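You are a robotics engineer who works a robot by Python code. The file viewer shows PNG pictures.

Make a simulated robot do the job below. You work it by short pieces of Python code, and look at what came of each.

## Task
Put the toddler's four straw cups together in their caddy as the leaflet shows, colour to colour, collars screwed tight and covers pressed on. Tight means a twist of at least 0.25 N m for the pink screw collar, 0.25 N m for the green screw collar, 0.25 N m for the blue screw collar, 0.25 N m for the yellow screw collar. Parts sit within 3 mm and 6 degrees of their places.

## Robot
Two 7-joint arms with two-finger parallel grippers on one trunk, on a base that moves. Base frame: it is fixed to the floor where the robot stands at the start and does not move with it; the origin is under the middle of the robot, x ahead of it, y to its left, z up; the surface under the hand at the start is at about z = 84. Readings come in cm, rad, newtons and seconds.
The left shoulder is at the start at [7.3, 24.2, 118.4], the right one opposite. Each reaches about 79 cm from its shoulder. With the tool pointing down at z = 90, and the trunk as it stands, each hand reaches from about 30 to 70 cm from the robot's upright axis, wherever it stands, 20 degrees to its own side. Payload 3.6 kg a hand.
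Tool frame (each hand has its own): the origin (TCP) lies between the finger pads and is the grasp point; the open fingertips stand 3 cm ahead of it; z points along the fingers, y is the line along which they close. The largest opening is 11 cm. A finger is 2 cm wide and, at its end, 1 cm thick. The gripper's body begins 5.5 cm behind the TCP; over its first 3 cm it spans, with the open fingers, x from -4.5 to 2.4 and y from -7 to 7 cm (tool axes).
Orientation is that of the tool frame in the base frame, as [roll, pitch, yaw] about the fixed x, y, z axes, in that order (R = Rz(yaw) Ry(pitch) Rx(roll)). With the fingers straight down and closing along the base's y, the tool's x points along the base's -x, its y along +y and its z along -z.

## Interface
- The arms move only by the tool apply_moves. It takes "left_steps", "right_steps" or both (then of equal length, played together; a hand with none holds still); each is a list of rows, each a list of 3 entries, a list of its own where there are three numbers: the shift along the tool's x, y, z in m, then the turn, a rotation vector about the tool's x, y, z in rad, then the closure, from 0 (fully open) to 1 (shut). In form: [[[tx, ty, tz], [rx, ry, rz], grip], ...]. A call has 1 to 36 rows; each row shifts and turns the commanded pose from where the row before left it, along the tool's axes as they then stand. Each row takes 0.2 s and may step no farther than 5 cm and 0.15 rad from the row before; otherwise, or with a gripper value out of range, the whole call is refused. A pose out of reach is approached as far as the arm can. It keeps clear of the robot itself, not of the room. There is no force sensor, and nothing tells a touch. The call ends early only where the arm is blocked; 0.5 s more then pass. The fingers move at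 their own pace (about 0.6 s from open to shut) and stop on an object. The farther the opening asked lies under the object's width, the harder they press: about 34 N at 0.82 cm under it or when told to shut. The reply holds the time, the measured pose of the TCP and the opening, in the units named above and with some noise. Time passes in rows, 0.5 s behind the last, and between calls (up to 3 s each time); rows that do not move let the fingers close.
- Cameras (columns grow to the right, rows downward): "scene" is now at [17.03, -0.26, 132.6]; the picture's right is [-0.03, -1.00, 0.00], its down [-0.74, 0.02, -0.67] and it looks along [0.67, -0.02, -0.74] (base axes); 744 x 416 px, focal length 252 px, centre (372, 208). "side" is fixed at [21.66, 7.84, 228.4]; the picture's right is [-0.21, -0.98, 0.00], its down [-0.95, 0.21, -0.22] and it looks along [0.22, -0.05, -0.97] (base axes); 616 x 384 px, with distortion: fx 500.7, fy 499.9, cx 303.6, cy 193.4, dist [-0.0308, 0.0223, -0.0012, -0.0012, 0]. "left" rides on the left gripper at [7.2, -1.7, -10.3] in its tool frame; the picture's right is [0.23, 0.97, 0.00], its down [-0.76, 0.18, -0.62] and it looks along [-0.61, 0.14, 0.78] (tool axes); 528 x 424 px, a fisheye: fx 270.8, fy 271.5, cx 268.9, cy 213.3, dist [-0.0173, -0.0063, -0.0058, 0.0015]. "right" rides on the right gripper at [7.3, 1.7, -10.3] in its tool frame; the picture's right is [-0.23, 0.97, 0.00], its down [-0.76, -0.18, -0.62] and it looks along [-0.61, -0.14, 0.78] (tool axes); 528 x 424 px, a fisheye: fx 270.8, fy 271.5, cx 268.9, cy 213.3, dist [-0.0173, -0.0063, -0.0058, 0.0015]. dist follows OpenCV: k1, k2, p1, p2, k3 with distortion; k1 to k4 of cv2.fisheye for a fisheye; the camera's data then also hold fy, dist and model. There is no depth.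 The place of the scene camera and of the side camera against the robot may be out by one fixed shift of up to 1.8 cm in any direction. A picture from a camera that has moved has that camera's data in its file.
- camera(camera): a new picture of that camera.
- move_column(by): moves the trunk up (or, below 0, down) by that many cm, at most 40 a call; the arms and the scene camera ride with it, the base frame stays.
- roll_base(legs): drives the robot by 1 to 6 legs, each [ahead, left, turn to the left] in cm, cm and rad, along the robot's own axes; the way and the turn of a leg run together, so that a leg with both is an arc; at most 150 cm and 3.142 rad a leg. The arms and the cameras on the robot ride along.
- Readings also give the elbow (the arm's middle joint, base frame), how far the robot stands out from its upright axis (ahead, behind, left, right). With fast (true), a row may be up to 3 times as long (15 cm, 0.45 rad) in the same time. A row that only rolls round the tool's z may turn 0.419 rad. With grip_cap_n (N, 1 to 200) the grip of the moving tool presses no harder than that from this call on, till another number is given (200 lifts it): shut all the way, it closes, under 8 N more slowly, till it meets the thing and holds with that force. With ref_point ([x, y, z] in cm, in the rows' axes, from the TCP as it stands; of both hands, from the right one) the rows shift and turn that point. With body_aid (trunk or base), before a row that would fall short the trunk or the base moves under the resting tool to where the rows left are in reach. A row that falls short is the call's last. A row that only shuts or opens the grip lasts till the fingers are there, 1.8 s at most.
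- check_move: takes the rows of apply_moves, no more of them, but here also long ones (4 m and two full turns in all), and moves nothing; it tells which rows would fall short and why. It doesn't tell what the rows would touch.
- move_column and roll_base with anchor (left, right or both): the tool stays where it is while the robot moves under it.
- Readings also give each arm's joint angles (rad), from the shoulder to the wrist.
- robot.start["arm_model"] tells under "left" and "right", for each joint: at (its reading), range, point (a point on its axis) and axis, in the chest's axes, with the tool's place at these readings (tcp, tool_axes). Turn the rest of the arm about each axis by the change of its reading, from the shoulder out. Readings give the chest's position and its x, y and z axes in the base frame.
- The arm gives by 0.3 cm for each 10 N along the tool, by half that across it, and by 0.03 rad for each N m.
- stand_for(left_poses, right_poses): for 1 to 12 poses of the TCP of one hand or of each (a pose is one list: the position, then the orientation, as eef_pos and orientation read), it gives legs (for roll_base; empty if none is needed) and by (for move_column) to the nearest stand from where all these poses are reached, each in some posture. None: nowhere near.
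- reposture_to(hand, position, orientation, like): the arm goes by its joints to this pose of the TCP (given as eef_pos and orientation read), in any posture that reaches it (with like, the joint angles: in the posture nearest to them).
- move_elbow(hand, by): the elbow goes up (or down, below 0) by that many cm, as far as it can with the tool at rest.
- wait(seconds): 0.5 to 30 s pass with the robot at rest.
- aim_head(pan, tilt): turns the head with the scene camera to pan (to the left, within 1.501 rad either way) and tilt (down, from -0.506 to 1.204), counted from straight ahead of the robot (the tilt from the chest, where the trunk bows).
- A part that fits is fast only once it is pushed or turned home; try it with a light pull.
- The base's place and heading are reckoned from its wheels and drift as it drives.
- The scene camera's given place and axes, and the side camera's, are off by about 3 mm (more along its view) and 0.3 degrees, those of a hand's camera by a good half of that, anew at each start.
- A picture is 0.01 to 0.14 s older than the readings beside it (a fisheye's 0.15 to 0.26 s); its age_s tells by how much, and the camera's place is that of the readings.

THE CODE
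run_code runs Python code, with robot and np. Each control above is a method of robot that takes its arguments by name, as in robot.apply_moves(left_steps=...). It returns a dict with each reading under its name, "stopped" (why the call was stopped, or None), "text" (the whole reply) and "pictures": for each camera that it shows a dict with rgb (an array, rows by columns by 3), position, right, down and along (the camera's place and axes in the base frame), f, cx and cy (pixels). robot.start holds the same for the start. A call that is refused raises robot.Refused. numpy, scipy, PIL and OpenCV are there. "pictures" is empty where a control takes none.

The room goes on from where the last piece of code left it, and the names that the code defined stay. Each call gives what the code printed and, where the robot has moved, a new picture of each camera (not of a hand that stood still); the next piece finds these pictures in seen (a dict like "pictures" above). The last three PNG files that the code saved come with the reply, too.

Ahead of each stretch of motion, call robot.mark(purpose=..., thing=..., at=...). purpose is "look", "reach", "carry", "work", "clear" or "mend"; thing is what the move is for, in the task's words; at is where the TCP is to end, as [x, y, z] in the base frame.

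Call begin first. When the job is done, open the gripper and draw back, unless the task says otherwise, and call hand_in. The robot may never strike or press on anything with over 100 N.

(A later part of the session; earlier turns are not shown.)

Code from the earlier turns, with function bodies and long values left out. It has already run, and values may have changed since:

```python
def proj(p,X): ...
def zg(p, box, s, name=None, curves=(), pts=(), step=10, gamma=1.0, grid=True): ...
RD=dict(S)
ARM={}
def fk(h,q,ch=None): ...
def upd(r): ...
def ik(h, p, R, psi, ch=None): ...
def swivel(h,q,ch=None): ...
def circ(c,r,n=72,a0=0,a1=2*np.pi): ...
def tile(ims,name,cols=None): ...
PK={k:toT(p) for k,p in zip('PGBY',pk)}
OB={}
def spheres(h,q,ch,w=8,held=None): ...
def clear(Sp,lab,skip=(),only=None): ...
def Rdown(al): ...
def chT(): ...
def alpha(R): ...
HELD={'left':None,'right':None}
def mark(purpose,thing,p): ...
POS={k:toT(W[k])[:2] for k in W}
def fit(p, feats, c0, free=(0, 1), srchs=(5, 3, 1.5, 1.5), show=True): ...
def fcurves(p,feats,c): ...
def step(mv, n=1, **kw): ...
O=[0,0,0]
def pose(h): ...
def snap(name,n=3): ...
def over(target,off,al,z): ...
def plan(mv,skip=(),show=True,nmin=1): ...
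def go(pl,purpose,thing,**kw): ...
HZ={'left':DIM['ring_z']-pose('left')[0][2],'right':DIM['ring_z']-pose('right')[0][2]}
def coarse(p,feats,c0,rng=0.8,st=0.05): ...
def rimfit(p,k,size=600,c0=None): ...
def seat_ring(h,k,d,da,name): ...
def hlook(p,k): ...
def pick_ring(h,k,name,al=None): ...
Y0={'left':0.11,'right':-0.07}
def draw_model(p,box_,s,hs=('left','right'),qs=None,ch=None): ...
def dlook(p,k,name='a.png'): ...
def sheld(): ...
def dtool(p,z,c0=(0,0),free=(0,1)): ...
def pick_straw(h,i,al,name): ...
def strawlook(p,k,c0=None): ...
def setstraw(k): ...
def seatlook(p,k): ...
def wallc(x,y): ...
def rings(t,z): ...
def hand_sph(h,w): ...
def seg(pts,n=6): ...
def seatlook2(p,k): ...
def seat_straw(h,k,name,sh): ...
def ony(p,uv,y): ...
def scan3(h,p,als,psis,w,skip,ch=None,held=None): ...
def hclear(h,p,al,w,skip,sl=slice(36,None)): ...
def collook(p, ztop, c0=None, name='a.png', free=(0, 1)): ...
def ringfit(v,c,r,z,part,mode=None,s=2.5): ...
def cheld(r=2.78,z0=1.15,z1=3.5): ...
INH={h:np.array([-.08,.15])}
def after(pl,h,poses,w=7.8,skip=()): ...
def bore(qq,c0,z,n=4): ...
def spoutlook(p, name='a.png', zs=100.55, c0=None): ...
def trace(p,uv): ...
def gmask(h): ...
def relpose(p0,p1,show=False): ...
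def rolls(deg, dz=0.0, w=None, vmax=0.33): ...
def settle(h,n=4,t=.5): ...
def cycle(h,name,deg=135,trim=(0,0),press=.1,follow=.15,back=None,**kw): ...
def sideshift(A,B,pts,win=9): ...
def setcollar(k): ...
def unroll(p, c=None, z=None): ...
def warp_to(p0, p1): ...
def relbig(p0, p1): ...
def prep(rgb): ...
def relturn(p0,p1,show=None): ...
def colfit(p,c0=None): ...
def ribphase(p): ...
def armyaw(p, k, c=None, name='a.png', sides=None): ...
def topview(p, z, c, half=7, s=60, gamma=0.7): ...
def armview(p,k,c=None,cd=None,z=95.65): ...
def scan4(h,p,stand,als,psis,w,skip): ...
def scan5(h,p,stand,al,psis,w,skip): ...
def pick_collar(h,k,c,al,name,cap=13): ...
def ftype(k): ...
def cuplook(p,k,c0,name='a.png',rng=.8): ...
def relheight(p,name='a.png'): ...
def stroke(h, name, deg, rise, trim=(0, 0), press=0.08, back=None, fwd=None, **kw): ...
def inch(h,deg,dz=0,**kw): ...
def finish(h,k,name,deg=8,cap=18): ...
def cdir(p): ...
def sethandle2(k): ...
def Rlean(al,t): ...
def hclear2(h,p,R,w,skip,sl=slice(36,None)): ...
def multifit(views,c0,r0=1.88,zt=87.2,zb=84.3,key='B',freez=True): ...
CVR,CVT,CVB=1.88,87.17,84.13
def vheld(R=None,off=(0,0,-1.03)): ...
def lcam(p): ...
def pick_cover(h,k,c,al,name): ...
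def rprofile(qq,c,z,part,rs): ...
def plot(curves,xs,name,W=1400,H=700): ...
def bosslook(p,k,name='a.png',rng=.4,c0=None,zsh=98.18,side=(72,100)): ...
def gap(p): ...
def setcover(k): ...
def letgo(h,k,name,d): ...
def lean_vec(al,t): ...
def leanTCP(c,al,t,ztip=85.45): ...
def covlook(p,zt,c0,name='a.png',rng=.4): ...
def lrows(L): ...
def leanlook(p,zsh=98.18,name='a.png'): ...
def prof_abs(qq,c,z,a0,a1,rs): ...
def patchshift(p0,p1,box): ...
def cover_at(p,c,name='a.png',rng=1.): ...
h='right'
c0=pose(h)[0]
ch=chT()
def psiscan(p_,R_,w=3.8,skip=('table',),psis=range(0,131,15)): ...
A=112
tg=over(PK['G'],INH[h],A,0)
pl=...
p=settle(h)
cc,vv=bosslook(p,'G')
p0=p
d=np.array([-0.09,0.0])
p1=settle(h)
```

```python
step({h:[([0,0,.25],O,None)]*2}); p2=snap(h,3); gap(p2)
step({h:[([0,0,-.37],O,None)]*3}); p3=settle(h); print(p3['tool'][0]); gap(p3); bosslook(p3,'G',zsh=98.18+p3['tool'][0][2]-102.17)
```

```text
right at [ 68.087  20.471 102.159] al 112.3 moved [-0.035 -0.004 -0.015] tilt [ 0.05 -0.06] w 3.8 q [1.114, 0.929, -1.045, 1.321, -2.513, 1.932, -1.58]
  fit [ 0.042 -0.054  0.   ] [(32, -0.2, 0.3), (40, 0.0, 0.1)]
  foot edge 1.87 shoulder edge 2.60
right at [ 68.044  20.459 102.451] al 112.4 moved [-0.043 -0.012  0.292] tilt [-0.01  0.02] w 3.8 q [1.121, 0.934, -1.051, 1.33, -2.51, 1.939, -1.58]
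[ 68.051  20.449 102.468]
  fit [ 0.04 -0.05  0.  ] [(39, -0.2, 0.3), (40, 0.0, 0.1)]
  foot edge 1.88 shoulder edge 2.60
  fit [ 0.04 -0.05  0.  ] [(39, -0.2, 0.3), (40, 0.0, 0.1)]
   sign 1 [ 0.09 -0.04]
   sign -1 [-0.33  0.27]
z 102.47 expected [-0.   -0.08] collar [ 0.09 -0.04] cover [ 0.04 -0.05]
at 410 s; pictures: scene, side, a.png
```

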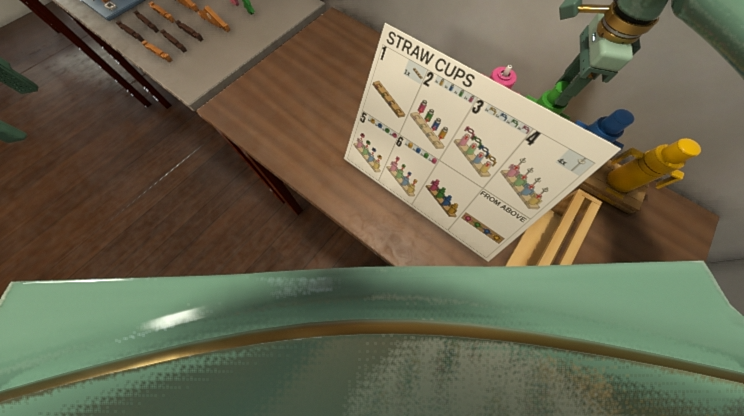

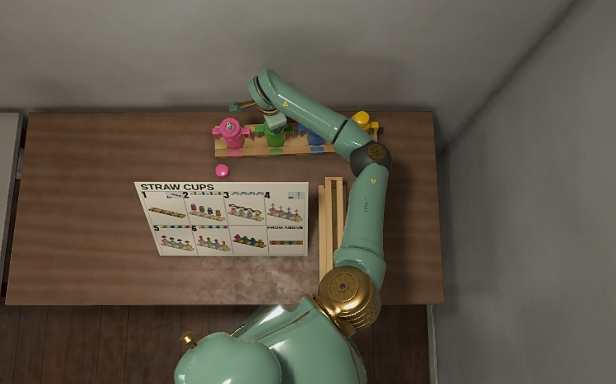

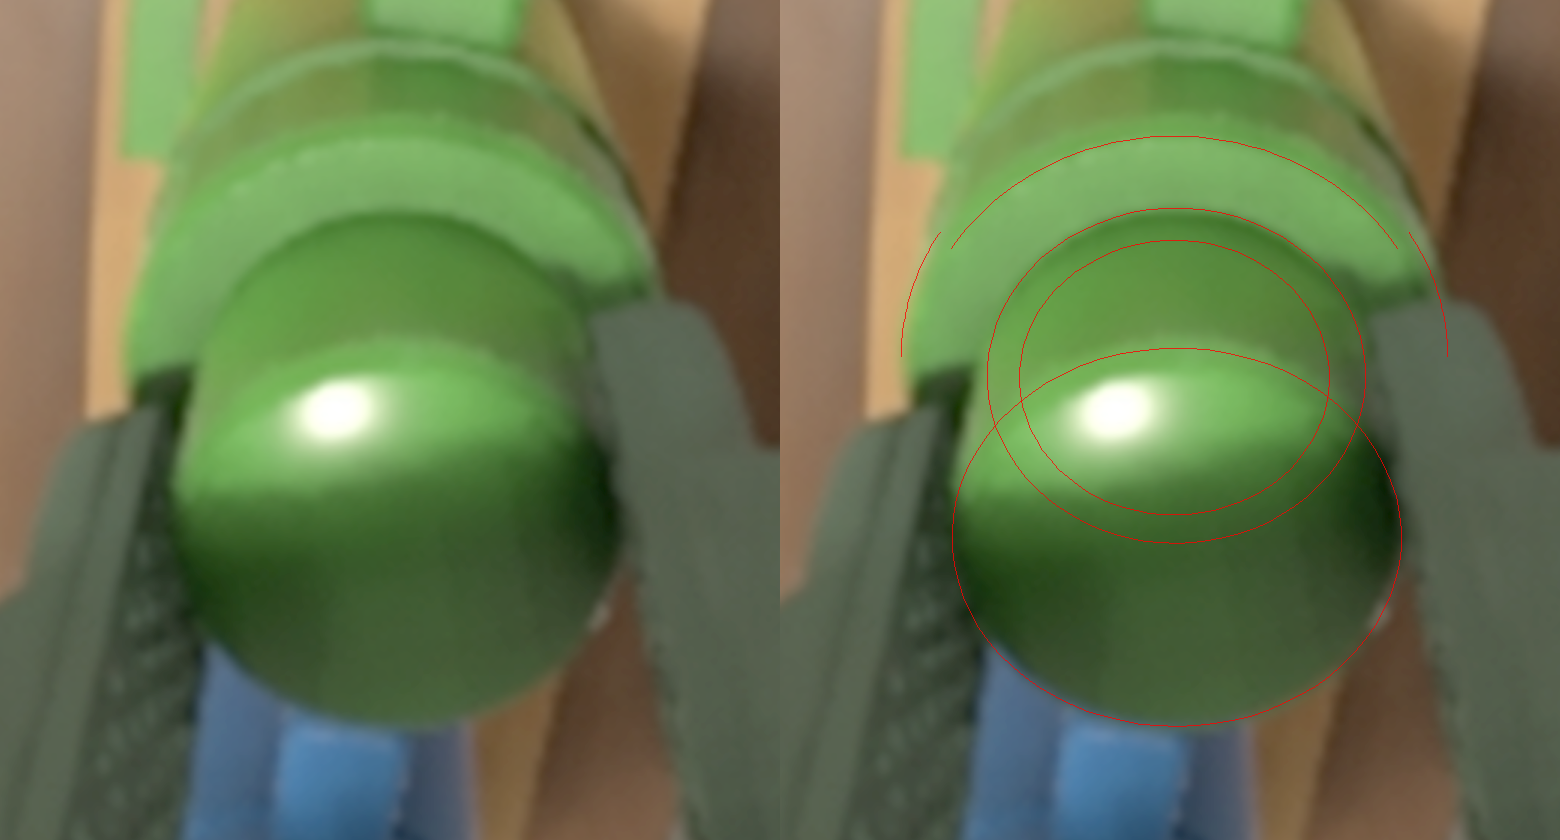

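```python
relturn(p1,p3)
p4=letgo(h,'G','green cover',(0,.42)); 
for k in ('covP','leaflet','gusR','gusL','cupP','hP','caddy','spoutP'): print(k,OB[k])
sd=snap('side',6); 
try:
    v=cover_at(sd,POS['covP'],'b.png'); print(v)
except Exception as e: print(e)
```

```text
turned 0.02 +-0.01 shift [-0.   -0.    0.21] n 92 res 0.04
right at [ 68.087  20.492 102.257] al 112.3 moved [ 0.036  0.043 -0.211] tilt [0.04 0.07] w 3.8 q [1.117, 0.932, -1.049, 1.326, -2.508, 1.934, -1.578]
right at [ 68.071  20.454 102.124] al 112.3 moved [-0.016 -0.037 -0.134] tilt [ 0.07 -0.02] w 5.48 q [1.114, 0.932, -1.049, 1.328, -2.508, 1.93, -1.574]
covP ('c', array([58.3 , 35.8 , 85.95]), 2.0, 1.5499999999999972)
leaflet ('b', array([41.575, 32.5  , 97.35 ]), array([15.15, 21.3 ,  0.25]), array([[ 0.504, -0.   , -0.863],
       [ 0.   ,  1.   , -0.   ],
       [ 0.863,  0.   ,  0.504]]))
gusR ('b', array([47.785, 19.4  , 94.829]), array([ 1.5,  0.3, 11. ]), array([[ 0.965,  0.   , -0.261],
       [ 0.   ,  1.   ,  0.   ],
       [ 0.261,  0.   ,  0.965]]))
gusL ('b', array([47.785, 45.6  , 94.829]), array([ 1.5,  0.3, 11. ]), array([[ 0.965,  0.   , -0.261],
       [ 0.   ,  1.   ,  0.   ],
       [ 0.261,  0.   ,  0.965]]))
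cupP ('c', array([67.66 , 32.45 , 90.875]), 2.9, 4.875)
hP ('b', array([67.66, 32.45, 93.35]), array([0.9, 5.5, 2.4]), array([[ 1.   , -0.002,  0.   ],
       [ 0.002,  1.   ,  0.   ],
       [ 0.   ,  0.   ,  1.   ]]))
caddy ('b', array([68.3, 14.7, 85.6]), array([ 4.7, 24.2,  1.3]), array([[ 0.999, -0.047,  0.   ],
       [ 0.047,  0.999,  0.   ],
       [ 0.   ,  0.   ,  1.   ]]))
spoutP ('c', array([67.66, 32.45, 98.85]), 0.6, 1.8500000000000014)
  fit [58.194 35.752  0.   ] [(40, -0.1, 0.1), (5, -0.3, 0.3)]
[58.194 35.752  0.   ]
at 411 s; pictures: scene, right, side, b.png
```

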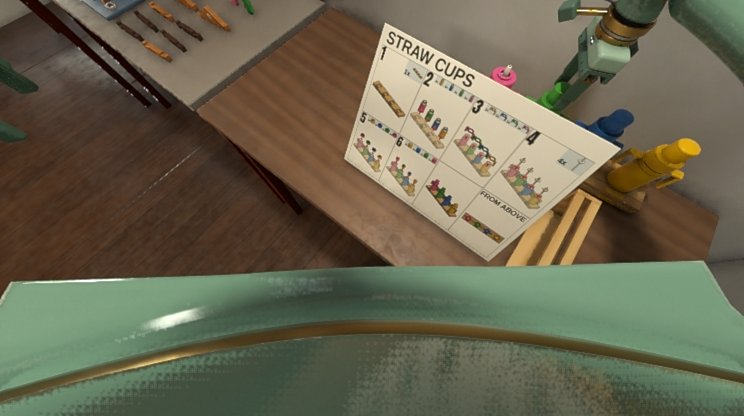

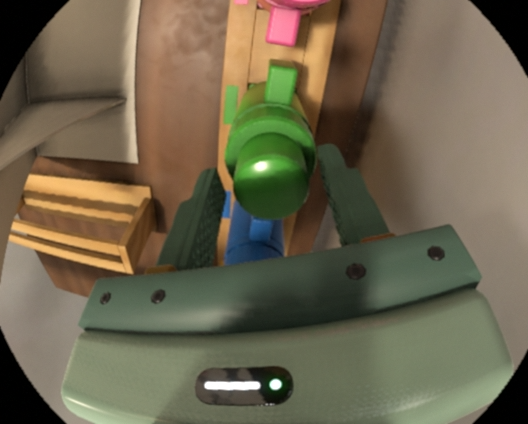

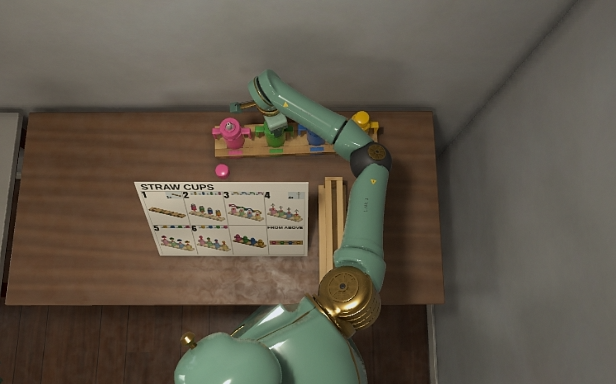

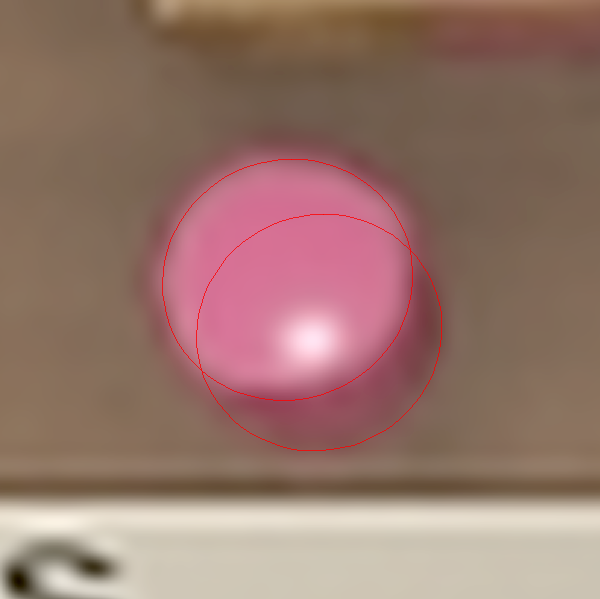

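```python
ch=chT(); cP=np.array([58.3,35.8])
def look_pose(p_,R_,w=5.5,psis=range(40,121,10),skip=('table','covP')):
    out=[]; hc=None
    for ps in psis:
        sol=ik(h,np.array(p_),R_,np.radians(ps),ch)
        if not sol: out.append('%d:-'%ps); continue
        q=min(sol,key=lambda q:np.abs(q-np.array(RD[h+'_joint angles'])).sum())
        s,l=spheres(h,q,ch,w,HELD[h]); c=clear(s,l,skip,('upper','fore','wrist')); hc=(clear(s,l,skip,('hand',)),clear(s,l,skip,('cam',)),clear(s,l,skip,('finger',)))
        rg=ARM[h]['rg']; mg=np.minimum(q-rg[:,0],rg[:,1]-q)
        out.append('%d:%.1f(j%d %.2f)'%(ps,c[0],mg.argmin()+1,mg.min()))
    print(np.round(p_,1),'al %.0f'%alpha(R_),' '.join(out),'|',None if hc is None else [(round(float(c[0]),1),)+tuple(c[1:]) for c in hc])
for al in (120,140,150,160,170,180):
    look_pose([*cP,88.2],Rdown(al))
for z,dx in((91,0),(94,1.2),(99,4.2),(103,4.2),(107,4.2)):
    look_pose([cP[0]+dx,cP[1],z],Rdown(160))
```

```text
[58.3 35.8 88.2] al 120 40:3.1(j3 0.05) 50:3.0(j3 0.23) 60:2.9(j3 0.41) 70:2.5(j3 0.59) 80:2.0(j3 0.79) 90:1.1(j5 0.64) 100:-0.1(j5 0.46) 110:-1.6(j5 0.28) 120:-3.0(j5 0.09) | [(1.6, 'hP', 'hand'), (6.0, 'gusL', 'cam'), (0.7, 'caddy', 'finger')]
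[58.3 35.8 88.2] al 140 40:3.1(j3 0.05) 50:3.0(j3 0.23) 60:2.9(j3 0.41) 70:2.5(j3 0.59) 80:2.0(j3 0.79) 90:1.1(j5 0.64) 100:-0.1(j5 0.46) 110:-1.6(j5 0.28) 120:-3.0(j5 0.09) | [(2.0, 'cupP', 'hand'), (4.1, 'gusL', 'cam'), (1.2, 'caddy', 'finger')]
[58.3 35.8 88.2] al 150 40:3.1(j3 0.05) 50:3.0(j3 0.23) 60:2.9(j3 0.41) 70:2.5(j3 0.59) 80:2.0(j3 0.79) 90:1.1(j5 0.64) 100:-0.1(j5 0.46) 110:-1.6(j5 0.28) 120:-3.0(j5 0.09) | [(2.3, 'cupP', 'hand'), (3.8, 'gusL', 'cam'), (1.6, 'caddy', 'finger')]
[58.3 35.8 88.2] al 160 40:3.1(j3 0.05) 50:3.0(j3 0.23) 60:2.9(j3 0.41) 70:2.5(j3 0.59) 80:2.0(j3 0.79) 90:1.1(j5 0.64) 100:-0.1(j5 0.46) 110:-1.6(j5 0.28) 120:-3.0(j5 0.09) | [(2.5, 'cupP', 'hand'), (4.2, 'gusL', 'cam'), (2.1, 'caddy', 'finger')]
[58.3 35.8 88.2] al 170 40:3.1(j3 0.05) 50:3.0(j3 0.23) 60:2.9(j3 0.41) 70:2.5(j3 0.59) 80:2.0(j3 0.79) 90:1.1(j5 0.64) 100:-0.1(j5 0.46) 110:-1.6(j5 0.28) 120:-3.0(j5 0.09) | [(2.3, 'cupP', 'hand'), (4.8, 'leaflet', 'cam'), (2.6, 'caddy', 'finger')]
[58.3 35.8 88.2] al 180 40:3.1(j3 0.05) 50:3.0(j3 0.23) 60:2.9(j3 0.41) 70:2.5(j3 0.59) 80:2.0(j3 0.79) 90:1.1(j5 0.64) 100:-0.1(j5 0.46) 110:-1.6(j5 0.28) 120:-3.0(j5 0.09) | [(2.0, 'cupP', 'hand'), (4.4, 'leaflet', 'cam'), (3.2, 'leafbase', 'finger')]
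[58.3 35.8 91. ] al 160 40:3.8(j3 0.04) 50:3.9(j3 0.21) 60:3.9(j3 0.40) 70:3.8(j3 0.59) 80:3.5(j3 0.79) 90:2.8(j5 0.63) 100:1.6(j5 0.45) 110:0.0(j5 0.26) 120:-1.7(j5 0.07) | [(2.5, 'neckP', 'hand'), (4.0, 'leaflet', 'cam'), (2.5, 'caddy', 'finger')]
[59.5 35.8 94. ] al 160 40:5.5(j3 0.04) 50:5.5(j3 0.21) 60:5.5(j3 0.40) 70:5.5(j3 0.59) 80:5.5(j3 0.79) 90:5.1(j5 0.64) 100:3.8(j5 0.45) 110:1.6(j5 0.26) 120:-0.3(j5 0.06) | [(2.9, 'neckP', 'hand'), (3.5, 'leaflet', 'cam'), (4.3, 'caddy', 'finger')]
[62.5 35.8 99. ] al 160 40:8.4(j3 0.04) 50:8.4(j3 0.22) 60:8.4(j3 0.40) 70:8.4(j3 0.60) 80:8.4(j3 0.80) 90:8.4(j5 0.67) 100:6.8(j5 0.47) 110:4.5(j5 0.27) 120:2.4(j5 0.06) | [(5.1, 'spoutP', 'hand'), (4.4, 'leaflet', 'cam'), (2.4, 'hP', 'finger')]
[ 62.5  35.8 103. ] al 160 40:9.9(j3 0.03) 50:9.9(j3 0.20) 60:9.9(j3 0.39) 70:9.9(j3 0.59) 80:9.9(j3 0.79) 90:9.9(j5 0.67) 100:8.8(j5 0.46) 110:6.4(j5 0.25) 120:4.0(j5 0.03) | [(8.7, 'leaflet', 'hand'), (5.6, 'leaflet', 'cam'), (3.0, 'neckP', 'finger')]
[ 62.5  35.8 107. ] al 160 40:12.0(j3 0.02) 50:12.0(j3 0.19) 60:12.0(j3 0.38) 70:12.0(j3 0.58) 80:12.0(j3 0.79) 90:12.0(j5 0.67) 100:10.8(j5 0.46) 110:8.3(j5 0.24) 120:5.8(j6 0.61) | [(9.3, 'leaflet', 'hand'), (8.3, 'leaflet', 'cam'), (5.9, 'spoutP', 'finger')]
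at 411 s; pictures: none, as the robot has not moved
```

```python
c0=pose(h)[0]; a0=alpha(pose(h)[1])
pl=plan({h:dict(w=[([c0[0],c0[1],107.8],a0,1.5,.7),([62.5,35.8,107.8],160,4),([62.0,35.8,99.5],160,0,.7)])},skip=('table',))
print([np.round(x[0],1).tolist()+[round(alpha(x[1]))] for x in pl[h]['poses']])
```

```text
right 13 rows (halves): upper: leaflet 5.7@26 | hand: leaflet 3.9@26, wallB 4.4@5, spoutP 5.8@26 | finger: spoutG 0.8@1, neckG 0.9@1, neckP 2.9@23
   q end [ 1.23  0.56 -1.24  1.15 -2.51  1.86 -2.14] margin j5 0.34 sw [104, 104, 104, 104, 104, 105, 105, 105] miss 0.00
  arm to arm 39.1 | check: every row is in reach
[[68.1, 20.5, 102.9, 112], [68.1, 20.5, 104.4, 112], [68.1, 20.5, 106.7, 112], [67.3, 22.6, 107.8, 119], [66.4, 25.0, 107.8, 127], [65.5, 27.5, 107.8, 134], [64.6, 30.0, 107.8, 142], [63.7, 32.4, 107.8, 150], [62.8, 34.7, 107.0, 157], [62.3, 35.8, 104.0, 160], [62.1, 35.8, 101.8, 160], [62.0, 35.8, 100.3, 160], [62.0, 35.8, 99.5, 160]]
at 411 s; pictures: scene, side
```

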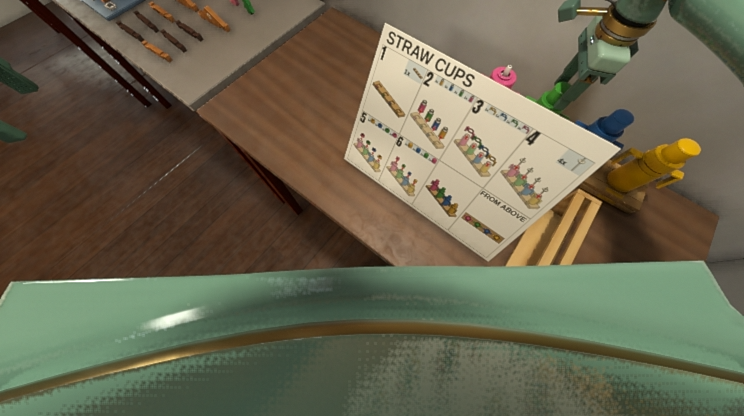

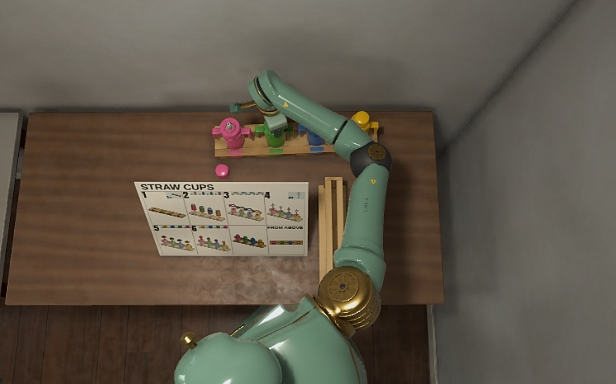

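```python
go(pl,'reach','pink cover'); p=settle(h); vP=cover_at(p,cP,'a.png'); print(vP)
print({k:v for k,v in RD.items() if 'elbow' in k})
ch=chT(); P_,R_=pose(h)
for ps in (50,60,70,80,90,100,105):
    q=min(ik(h,P_,R_,np.radians(ps),ch),key=lambda q:np.abs(q-np.array(RD[h+'_joint angles'])).sum()); print(ps,fk(h,q,ch)[2][3].round(1),q.round(2))
```

```text
right at [61.896 35.855 99.525] al 159.6 err [-0.104  0.055  0.025] [-0.29  0.1  -0.44] w 5.48 q [1.234, 0.553, -1.237, 1.148, -2.517, 1.868, -2.138] sw 106
  fit [58.431 36.098  0.   ] [(40, 0.1, 0.1), (19, 0.1, 0.1)]
[58.431 36.098  0.   ]
{'left_elbow': [-11.04, 71.76, 130.4], 'right_elbow': [51.24, -0.9, 120.72]}
50 [ 50.6  13.5 132.9] [ 1.78  0.44 -2.35  1.15 -1.41  1.18 -1.9 ]
60 [ 51.1  12.2 131. ] [ 1.7   0.5  -2.17  1.15 -1.62  1.29 -1.89]
70 [ 51.4  11.1 128.9] [ 1.61  0.55 -1.97  1.15 -1.81  1.41 -1.91]
80 [ 51.4  10.2 126.6] [ 1.51  0.57 -1.77  1.15 -2.01  1.54 -1.95]
90 [ 51.1   9.7 124.2] [ 1.4   0.58 -1.56  1.15 -2.2   1.66 -2.01]
100 [ 50.5   9.6 121.9] [ 1.29  0.57 -1.35  1.15 -2.4   1.79 -2.08]
105 [ 50.1   9.6 120.7] [ 1.24  0.56 -1.25  1.15 -2.5   1.86 -2.13]
at 415 s; pictures: scene, right, side, a.png
```

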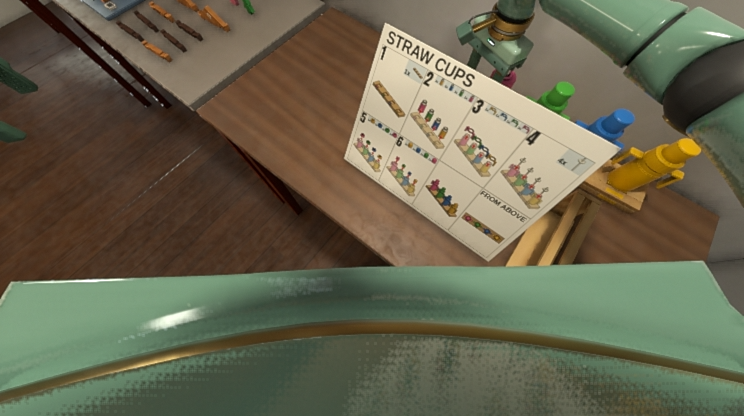

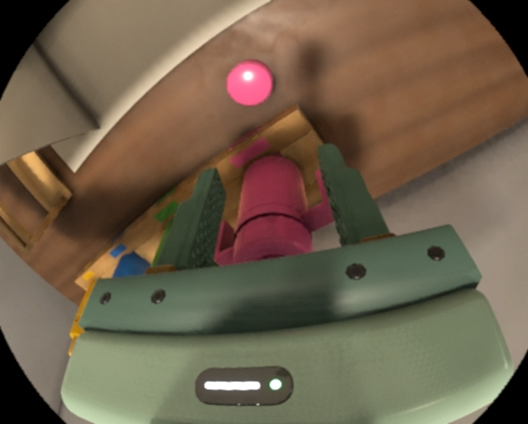

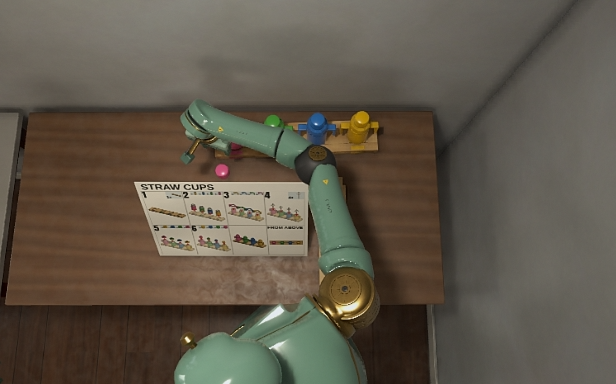

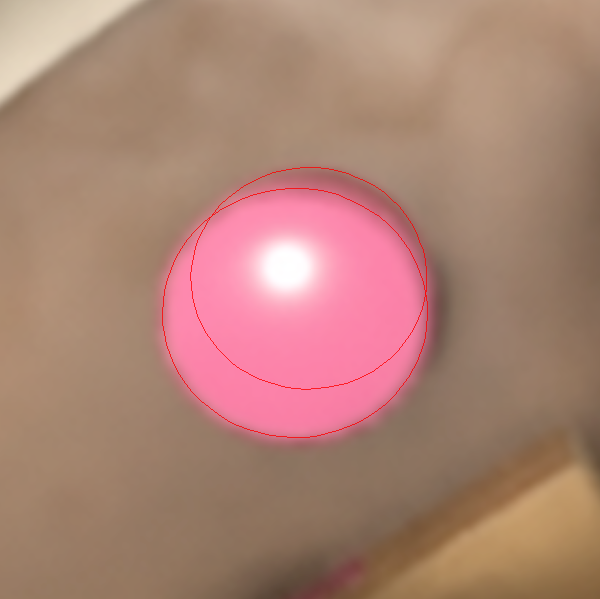

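```python
mark('reach','pink cover',[vP[0],vP[1],88.2])
r=upd(robot.move_elbow(hand='right',by=10)); print(r['stopped'],pose(h)[0],RD['right_joint angles'],np.degrees(swivel(h,RD['right_joint angles'],chT())))
t=over(vP,(0,Y0[h]),160,0); print(t,Y0)
pl=plan({h:dict(w=[([t[0]+1.0,t[1],94],160,1.5,.5),([t[0],t[1],91.2],160,0,.45)])},skip=('table','covP'))
after(pl,h,seg([[t[0],t[1],91.2,160],[t[0],t[1],88.2,160]]),5.5,('table','covP'))
```

```text
None [61.994 35.888 99.398] [1.682, 0.515, -2.108, 1.154, -1.679, 1.335, -1.906] 63.15313922041515
[np.float64(58.40679027803936), np.float64(36.03204843193352), 0] {'left': 0.11, 'right': -0.07}
  right 8 rows (halves): upper: leaflet 4.0@16, neckP 4.7@16, spoutP 5.5@16 | hand: neckP 2.5@13, leaflet 3.2@6, cupP 3.7@16 | finger: caddy 2.6@16, hP 3.0@1, neckP 3.1@1
   q end [ 1.52  0.47 -2.11  1.17 -1.74  1.16 -1.74] margin j3 0.46 sw [63, 63, 63, 63, 63, 63, 63, 63, 63] miss 0.00
  arm to arm 39.1 | check: every row is in reach
  then [ 1.45  0.44 -2.1   1.08 -1.73  1.12 -1.76] margin j3 0.46 sw 63 upper: leaflet 2.9@6, neckP 3.1@6, cupP 4.6@6 | hand: cupP 2.4@6, neckP 2.5@1, hP 3.3@6 | finger: caddy 2.0@4, leafbase 2.2@6, hP 6.0@1
at 416 s; pictures: scene, side
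```

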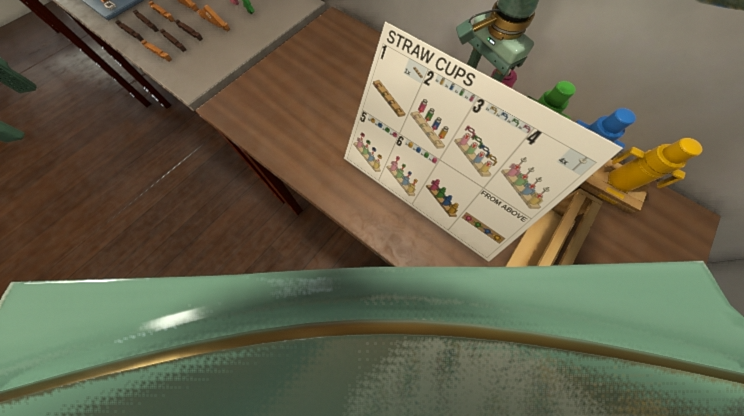

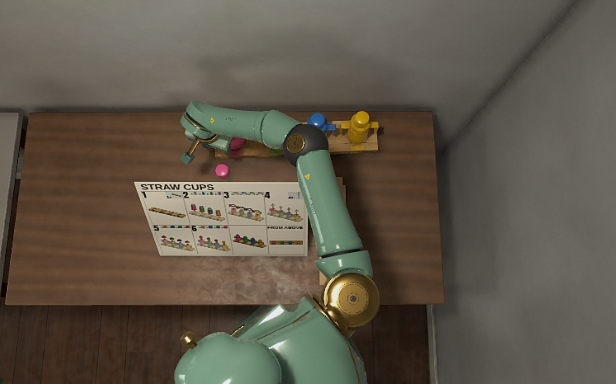

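```python
go(pl,'reach','pink cover'); p=settle(h); vP2=cover_at(p,vP,'a.png'); print(vP2)
t=over(vP2,(0,Y0[h]),160,0)
after(None,h,seg([[t[0],t[1],91.2,160],[t[0],t[1],88.2,160]]),5.5,('table','covP'))
```

```text
right at [58.498 36.036 91.255] al 160.1 err [0.091 0.004 0.055] [0.24 0.04 0.05] w 5.48 q [1.518, 0.478, -2.1, 1.164, -1.74, 1.164, -1.745] sw 64
  fit [58.518 36.086  0.   ] [(40, 0.3, 0.3), (40, 0.2, 0.2)]
[58.518 36.086  0.   ]
  then [ 1.44  0.44 -2.09  1.07 -1.73  1.13 -1.77] margin j3 0.46 sw 63 upper: leaflet 2.9@6, neckP 3.0@6, cupP 4.5@6 | hand: cupP 2.4@6, neckP 2.4@2, hP 3.2@6 | finger: caddy 1.9@4, leafbase 2.3@6, hP 5.9@2
at 419 s; pictures: scene, right, side, a.png
```

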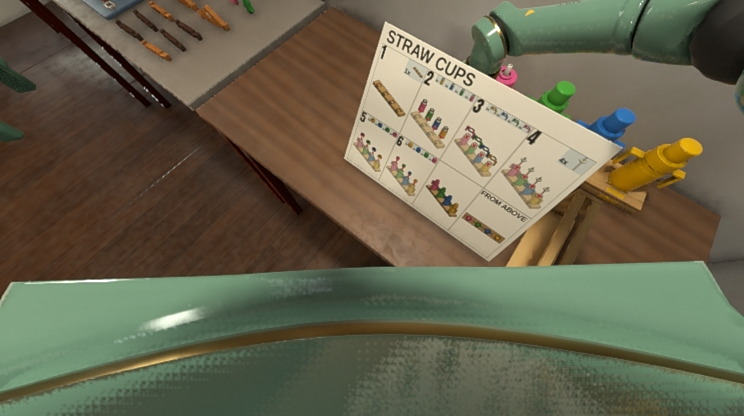

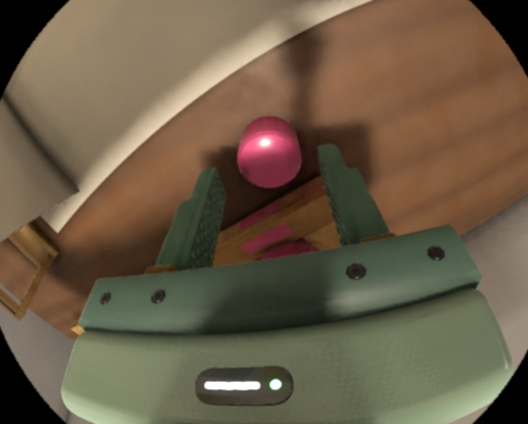

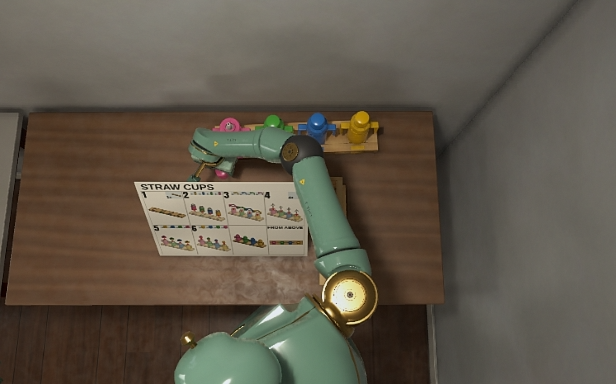

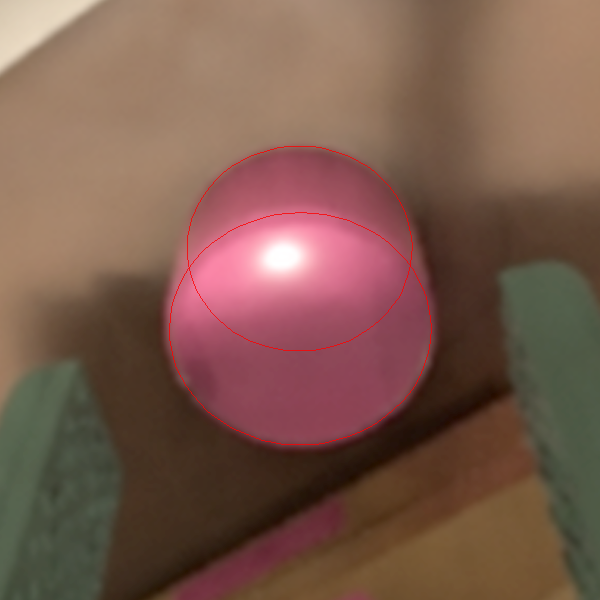

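```python
p=pick_cover(h,'covP',vP2,160,'pink cover')
c0=pose(h)[0]
for A in (160,140):
    tg=over(PK['P'],INH[h],A,0); print(A,tg)
    pl=plan({h:dict(w=[([c0[0],c0[1],91.5],160,1,.45),([c0[0]+1,c0[1],94],160,1.2,.5),([c0[0]+2.8,c0[1]+.3,99.5],160,1.5,.55),([c0[0]+3.3,c0[1],108.3],160,2.5,.7),([tg[0],tg[1],108.3],A,2,.7),([tg[0],tg[1],103.1],A,0,.45)])},skip=('table',))
    print([np.round(x[0],1).tolist()+[round(alpha(x[1]))] for x in pl[h]['poses']])
```

```text
right 3 rows (halves): upper: leaflet 2.9@6, neckP 3.0@6, cupP 4.5@6 | hand: cupP 2.4@6, neckP 2.4@1, hP 3.2@6 | finger: caddy 1.9@5, leafbase 2.3@6, hP 5.9@1
   q end [ 1.44  0.44 -2.09  1.07 -1.73  1.13 -1.77] margin j3 0.47 sw [63, 63, 63, 63] miss 0.00
  arm to arm 39.1 | check: every row is in reach
right at [58.493 35.995 88.134] al 160.1 err [-0.001 -0.026 -0.066] [0.3  0.09 0.06] w 5.48 q [1.443, 0.443, -2.089, 1.075, -1.731, 1.122, -1.77] sw 64
right at [58.449 36.004 88.127] al 160.0 moved [-0.044  0.01  -0.007] tilt [0.28 0.08] w 3.69 q [1.443, 0.443, -2.089, 1.077, -1.733, 1.122, -1.766]
  fit [ 0.028 -0.059  0.   ] [(39, 0.2, 0.2), (40, 0.1, 0.1)]
in hand [ 0.028 -0.059] -0.9955618458399584
160 [np.float64(67.66577612576395), np.float64(32.38481909637898), 0]
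  right 15 rows (halves): upper: leaflet 3.0@1, neckP 3.1@1, cupP 4.7@1 | hand: cupP 2.4@1, neckP 2.4@7, leaflet 2.8@12 | finger: spoutP 1.2@30, neckP 1.4@30, caddy 2.3@1 | held: spoutP 0.2@30, neckP 0.3@30, caddy 2.2@5
   q end [ 1.73  0.57 -2.11  1.01 -1.64  1.43 -2.15] margin j3 0.44 sw [63, 63, 63, 63, 62, 62] miss 0.00
  arm to arm 39.1 | check: every row is in reach
[[58.4, 36.0, 88.6, 160], [58.4, 36.0, 89.7, 160], [58.5, 36.0, 91.2, 160], [59.2, 36.0, 93.3, 160], [60.0, 36.1, 95.6, 160], [60.8, 36.2, 98.0, 160], [61.3, 36.3, 100.7, 160], [61.5, 36.2, 103.9, 160], [61.9, 35.9, 107.0, 160], [64.2, 34.5, 108.3, 160], [66.8, 32.9, 108.1, 160], [67.7, 32.4, 106.2, 160], [67.7, 32.4, 104.6, 160], [67.7, 32.4, 103.6, 160], [67.7, 32.4, 103.1, 160]]
140 [np.float64(67.64313460075856), np.float64(32.38677443448952), 0]
  right 17 rows (halves): upper: leaflet 3.0@1, neckP 3.1@1, cupP 4.7@1 | hand: cupP 2.4@1, neckP 2.4@7, leaflet 2.8@12 | finger: spoutP 1.2@34, neckP 1.4@34, caddy 2.3@1 | held: spoutP 0.2@32, neckP 0.3@34, caddy 2.3@5
   q end [ 1.72  0.57 -2.1   1.01 -1.64  1.44 -1.8 ] margin j3 0.45 sw [63, 63, 63, 64, 63, 63, 63] miss 0.00
  arm to arm 39.1 | check: every row is in reach
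[[58.4, 36.0, 88.6, 160], [58.4, 36.0, 89.6, 160], [58.5, 36.0, 91.0, 160], [59.0, 36.0, 93.0, 160], [59.8, 36.1, 95.1, 160], [60.5, 36.2, 97.3, 160], [61.2, 36.3, 99.7, 160], [61.4, 36.2, 102.6, 160], [61.6, 36.1, 105.5, 160], [62.6, 35.5, 108.0, 157], [64.2, 34.5, 108.3, 152], [65.7, 33.6, 108.3, 147], [67.1, 32.7, 107.9, 142], [67.6, 32.4, 106.0, 140], [67.6, 32.4, 104.5, 140], [67.6, 32.4, 103.6, 140], [67.6, 32.4, 103.1, 140]]
at 421 s; pictures: scene, right, side, a.png
```

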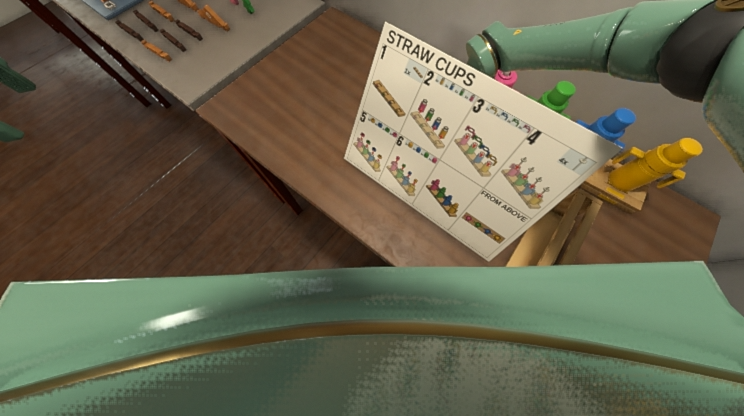

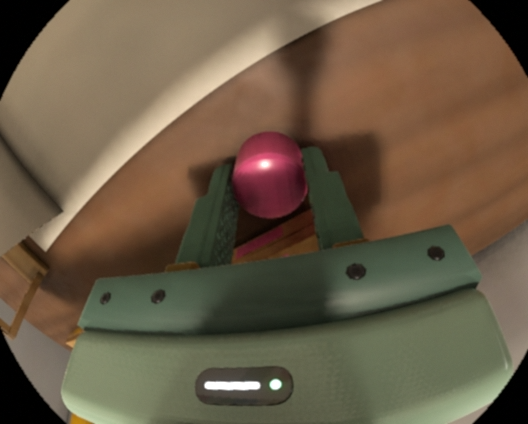

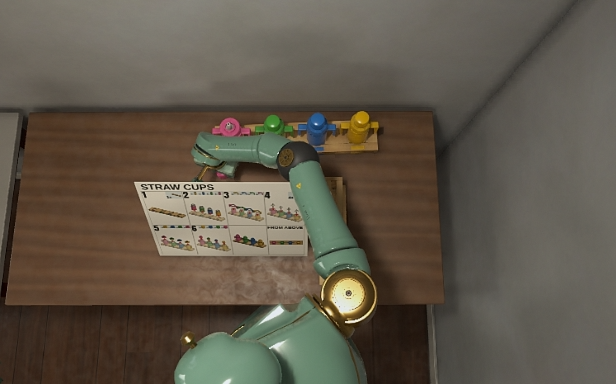

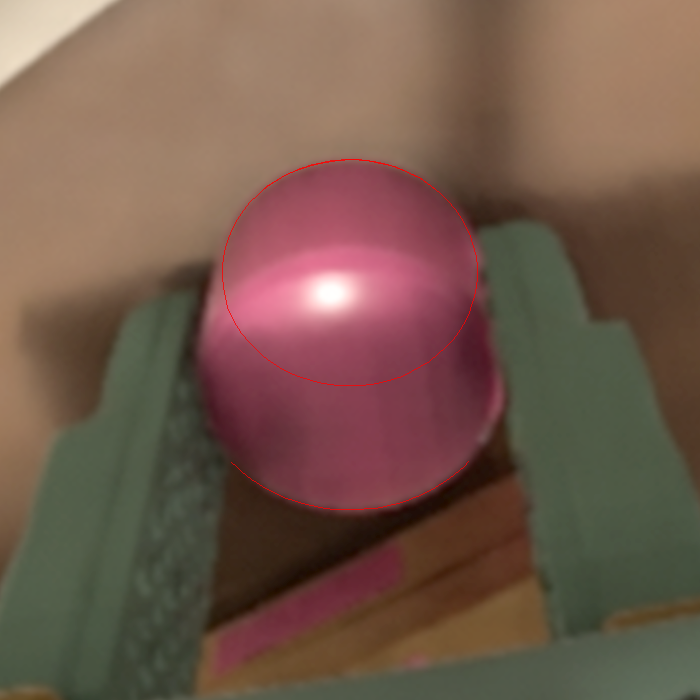

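```python
A=160; tg=over(PK['P'],INH[h],A,0)
pl=plan({h:dict(w=[([c0[0],c0[1],91.2],160,1,.45),([c0[0]+1.15,c0[1],94],160,1.2,.5),([c0[0]+3.2,c0[1]+.3,99.0],160,1.5,.55),([c0[0]+3.4,c0[1],108.3],160,2.5,.7),([tg[0],tg[1],108.5],A,2,.65),([tg[0],tg[1],103.1],A,0,.4)])},skip=('table','spoutP'))
go(pl,'carry','pink cover'); p=settle(h); cc,vv=bosslook(p,'P'); print(cc-vv)
```

```text
right 16 rows (halves): upper: leaflet 3.0@1, neckP 3.1@1, cupP 4.7@1 | hand: neckP 2.3@7, cupP 2.4@1, leaflet 3.2@12 | finger: neckP 1.4@32, caddy 2.3@1, leafbase 2.6@1 | held: neckP 0.3@32, caddy 2.2@5, leafbase 2.3@1
   q end [ 1.73  0.57 -2.11  1.01 -1.64  1.43 -2.15] margin j3 0.44 sw [63, 63, 63, 64, 63, 62, 62] miss 0.00
  arm to arm 39.1 | check: every row is in reach
right at [ 67.594  32.392 103.15 ] al 159.7 err [-0.072  0.007  0.05 ] [-0.39  0.1  -0.33] w 3.69 q [1.73, 0.564, -2.121, 1.002, -1.628, 1.435, -2.15] sw 62
  fit [ 0.203 -0.17   0.   ] [(11, 0.5, 0.5), (37, 0.0, 0.1)]
   sign 1 [ 0.29 -0.21]
   sign -1 [-0.56  0.36]
z 103.15 expected [-0.05 -0.1 ] collar [ 0.29 -0.21] cover [ 0.2  -0.17]
[ 0.084 -0.04 ]
at 425 s; pictures: scene, right, side, a.png
```

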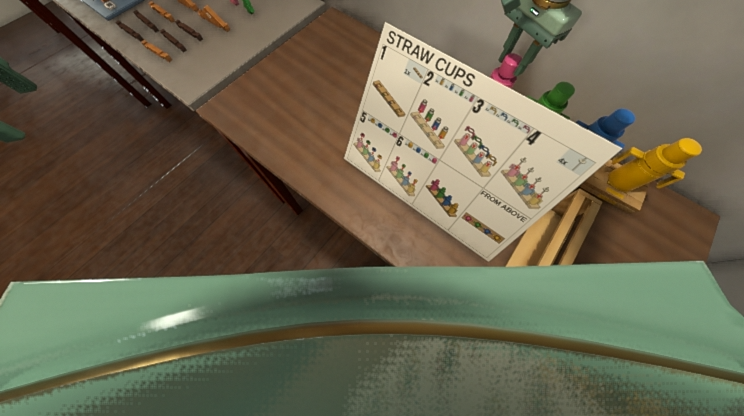

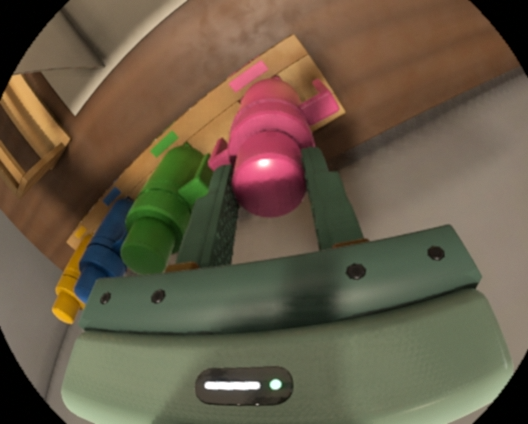

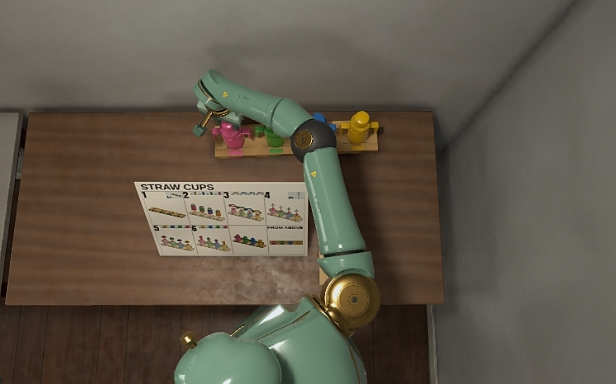

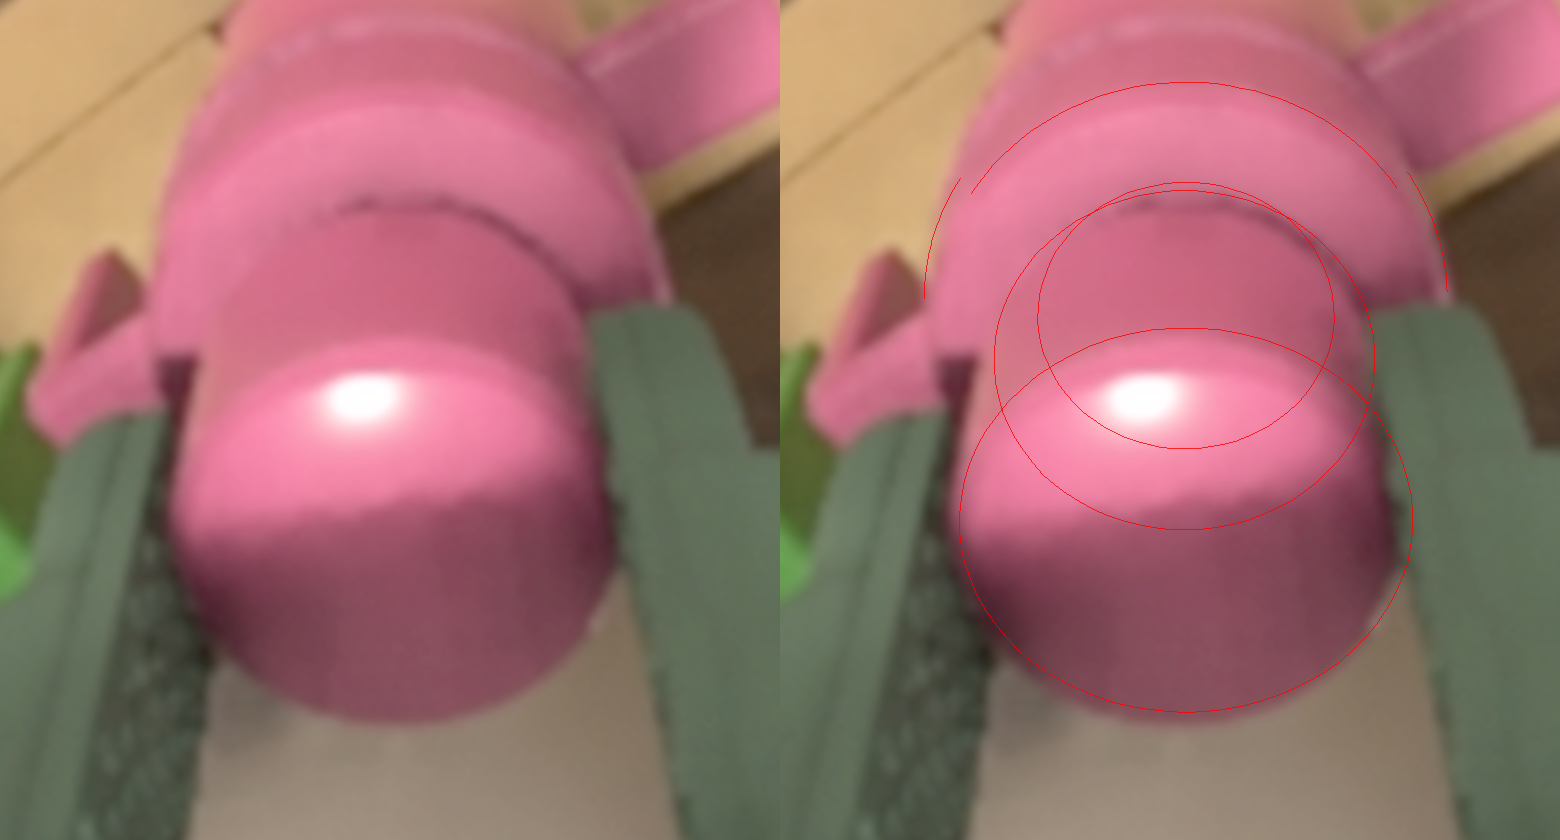

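```python
def view(p,best,v,zsh=98.18,name='a.png'):
    t,R=p['tool']; qq=lcam(p); zs=zsh-t[2]; best=np.r_[best[:2],0]
    F=[(2.58,zs,(-55,55),[1,1,1.])]; Fs=[(2.74,zs-.2,(55,95)),(2.74,zs-.2,(-95,-55))]
    cur=fcurves(qq,F+Fs,best)+[circ(np.r_[v,HZ[h]],CVR),circ(np.r_[v,HZ[h]-3.04],CVR)]
    uv=proj(qq,np.array([[0,0,-4.]]))[0].astype(int); bx=(uv[0]-65,uv[1]-65,uv[0]+65,uv[1]+75)
    tile([zg(qq,bx,6,gamma=1.1,grid=False),zg(qq,bx,6,curves=cur,gamma=1.1,grid=False)],name,2)
qq=lcam(p); zs=98.18-p['tool'][0][2]
c=fit(qq,[(2.58,zs,(-55,55),[1,1,1.])],np.array([0.05,-.15,0]),srchs=(1.2,1.,1.)); 
v=fit(qq,[(CVR,HZ[h],(125,235))],np.r_[INH[h],0],srchs=(1.5,1.5))
view(p,c,v[:2])
rs=np.arange(2.0,3.3,.05)
for nm,pp,c_ in (('pink',p,np.array([0.05,-.15])),('green',p0,np.array([-.03,-.05]))):
    P_=rprofile(lcam(pp),c_,98.18-pp['tool'][0][2],(-20,20),rs); print(nm); print(np.c_[rs,P_.mean(1)].round(2) if P_.ndim==3 else P_.shape)
```

```text
  fit [ 0.097 -0.164  0.   ] [(37, 0.0, 0.1)]
  fit [ 0.082 -0.06   0.   ] [(39, 0.0, 0.1)]
pink
[[  2.   206.95  86.66 116.89]
 [  2.05 210.19  88.15 118.91]
 [  2.1  212.83  89.33 120.56]
 [  2.15 215.07  90.32 121.93]
 [  2.2  217.12  91.2  123.18]
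 [  2.25 219.07  92.12 124.42]
 [  2.3  220.76  92.98 125.52]
 [  2.35 222.26  93.88 126.49]
 [  2.4  223.58  94.65 127.28]
 [  2.45 224.82  95.2  127.93]
 [  2.5  225.66  95.05 127.95]
 [  2.55 224.78  93.07 126.01]
 [  2.6  221.25  88.86 121.64]
 [  2.65 216.38  84.54 116.69]
 [  2.7  211.65  82.09 112.74]
 [  2.75 206.33  80.73 108.94]
 [  2.8  199.15  78.36 103.6 ]
 [  2.85 191.54  75.27  97.65]
 [  2.9  185.7   72.73  93.08]
 [  2.95 182.43  71.37  90.6 ]
 [  3.   181.04  70.76  89.6 ]
 [  3.05 180.42  70.28  89.14]
 [  3.1  179.92  69.84  88.76]
 [  3.15 179.35  69.48  88.52]
 [  3.2  178.95  69.6   88.9 ]
 [  3.25 179.35  70.96  90.75]]
green
[[  2.    76.26 129.48  56.52]
 [  2.05  78.75 134.27  58.18]
 [  2.1   81.   138.02  59.88]
 [  2.15  82.88 141.    61.4 ]
 [  2.2   84.37 143.36  62.6 ]
 [  2.25  85.46 145.19  63.45]
 [  2.3   86.16 146.38  63.98]
 [  2.35  86.79 147.34  64.4 ]
 [  2.4   87.44 148.5   64.75]
 [  2.45  87.65 149.46  64.55]
 [  2.5   86.27 149.1   62.62]
 [  2.55  82.21 146.19  57.93]
 [  2.6   77.19 141.61  52.08]
 [  2.65  74.13 137.35  48.07]
 [  2.7   73.53 133.64  46.51]
 [  2.75  73.36 128.69  45.36]
 [  2.8   71.44 121.23  42.6 ]
 [  2.85  67.72 112.52  38.27]
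 [  2.9   64.79 106.28  35.01]
 [  2.95  63.29 103.14  33.5 ]
 [  3.    62.48 101.78  32.9 ]
 [  3.05  61.65 100.94  32.4 ]
 [  3.1   60.65  99.99  31.8 ]
 [  3.15  59.54  98.82  31.3 ]
 [  3.2   58.72  98.15  31.63]
 [  3.25  60.02  99.83  34.44]]
at 425 s; pictures: a.png
```

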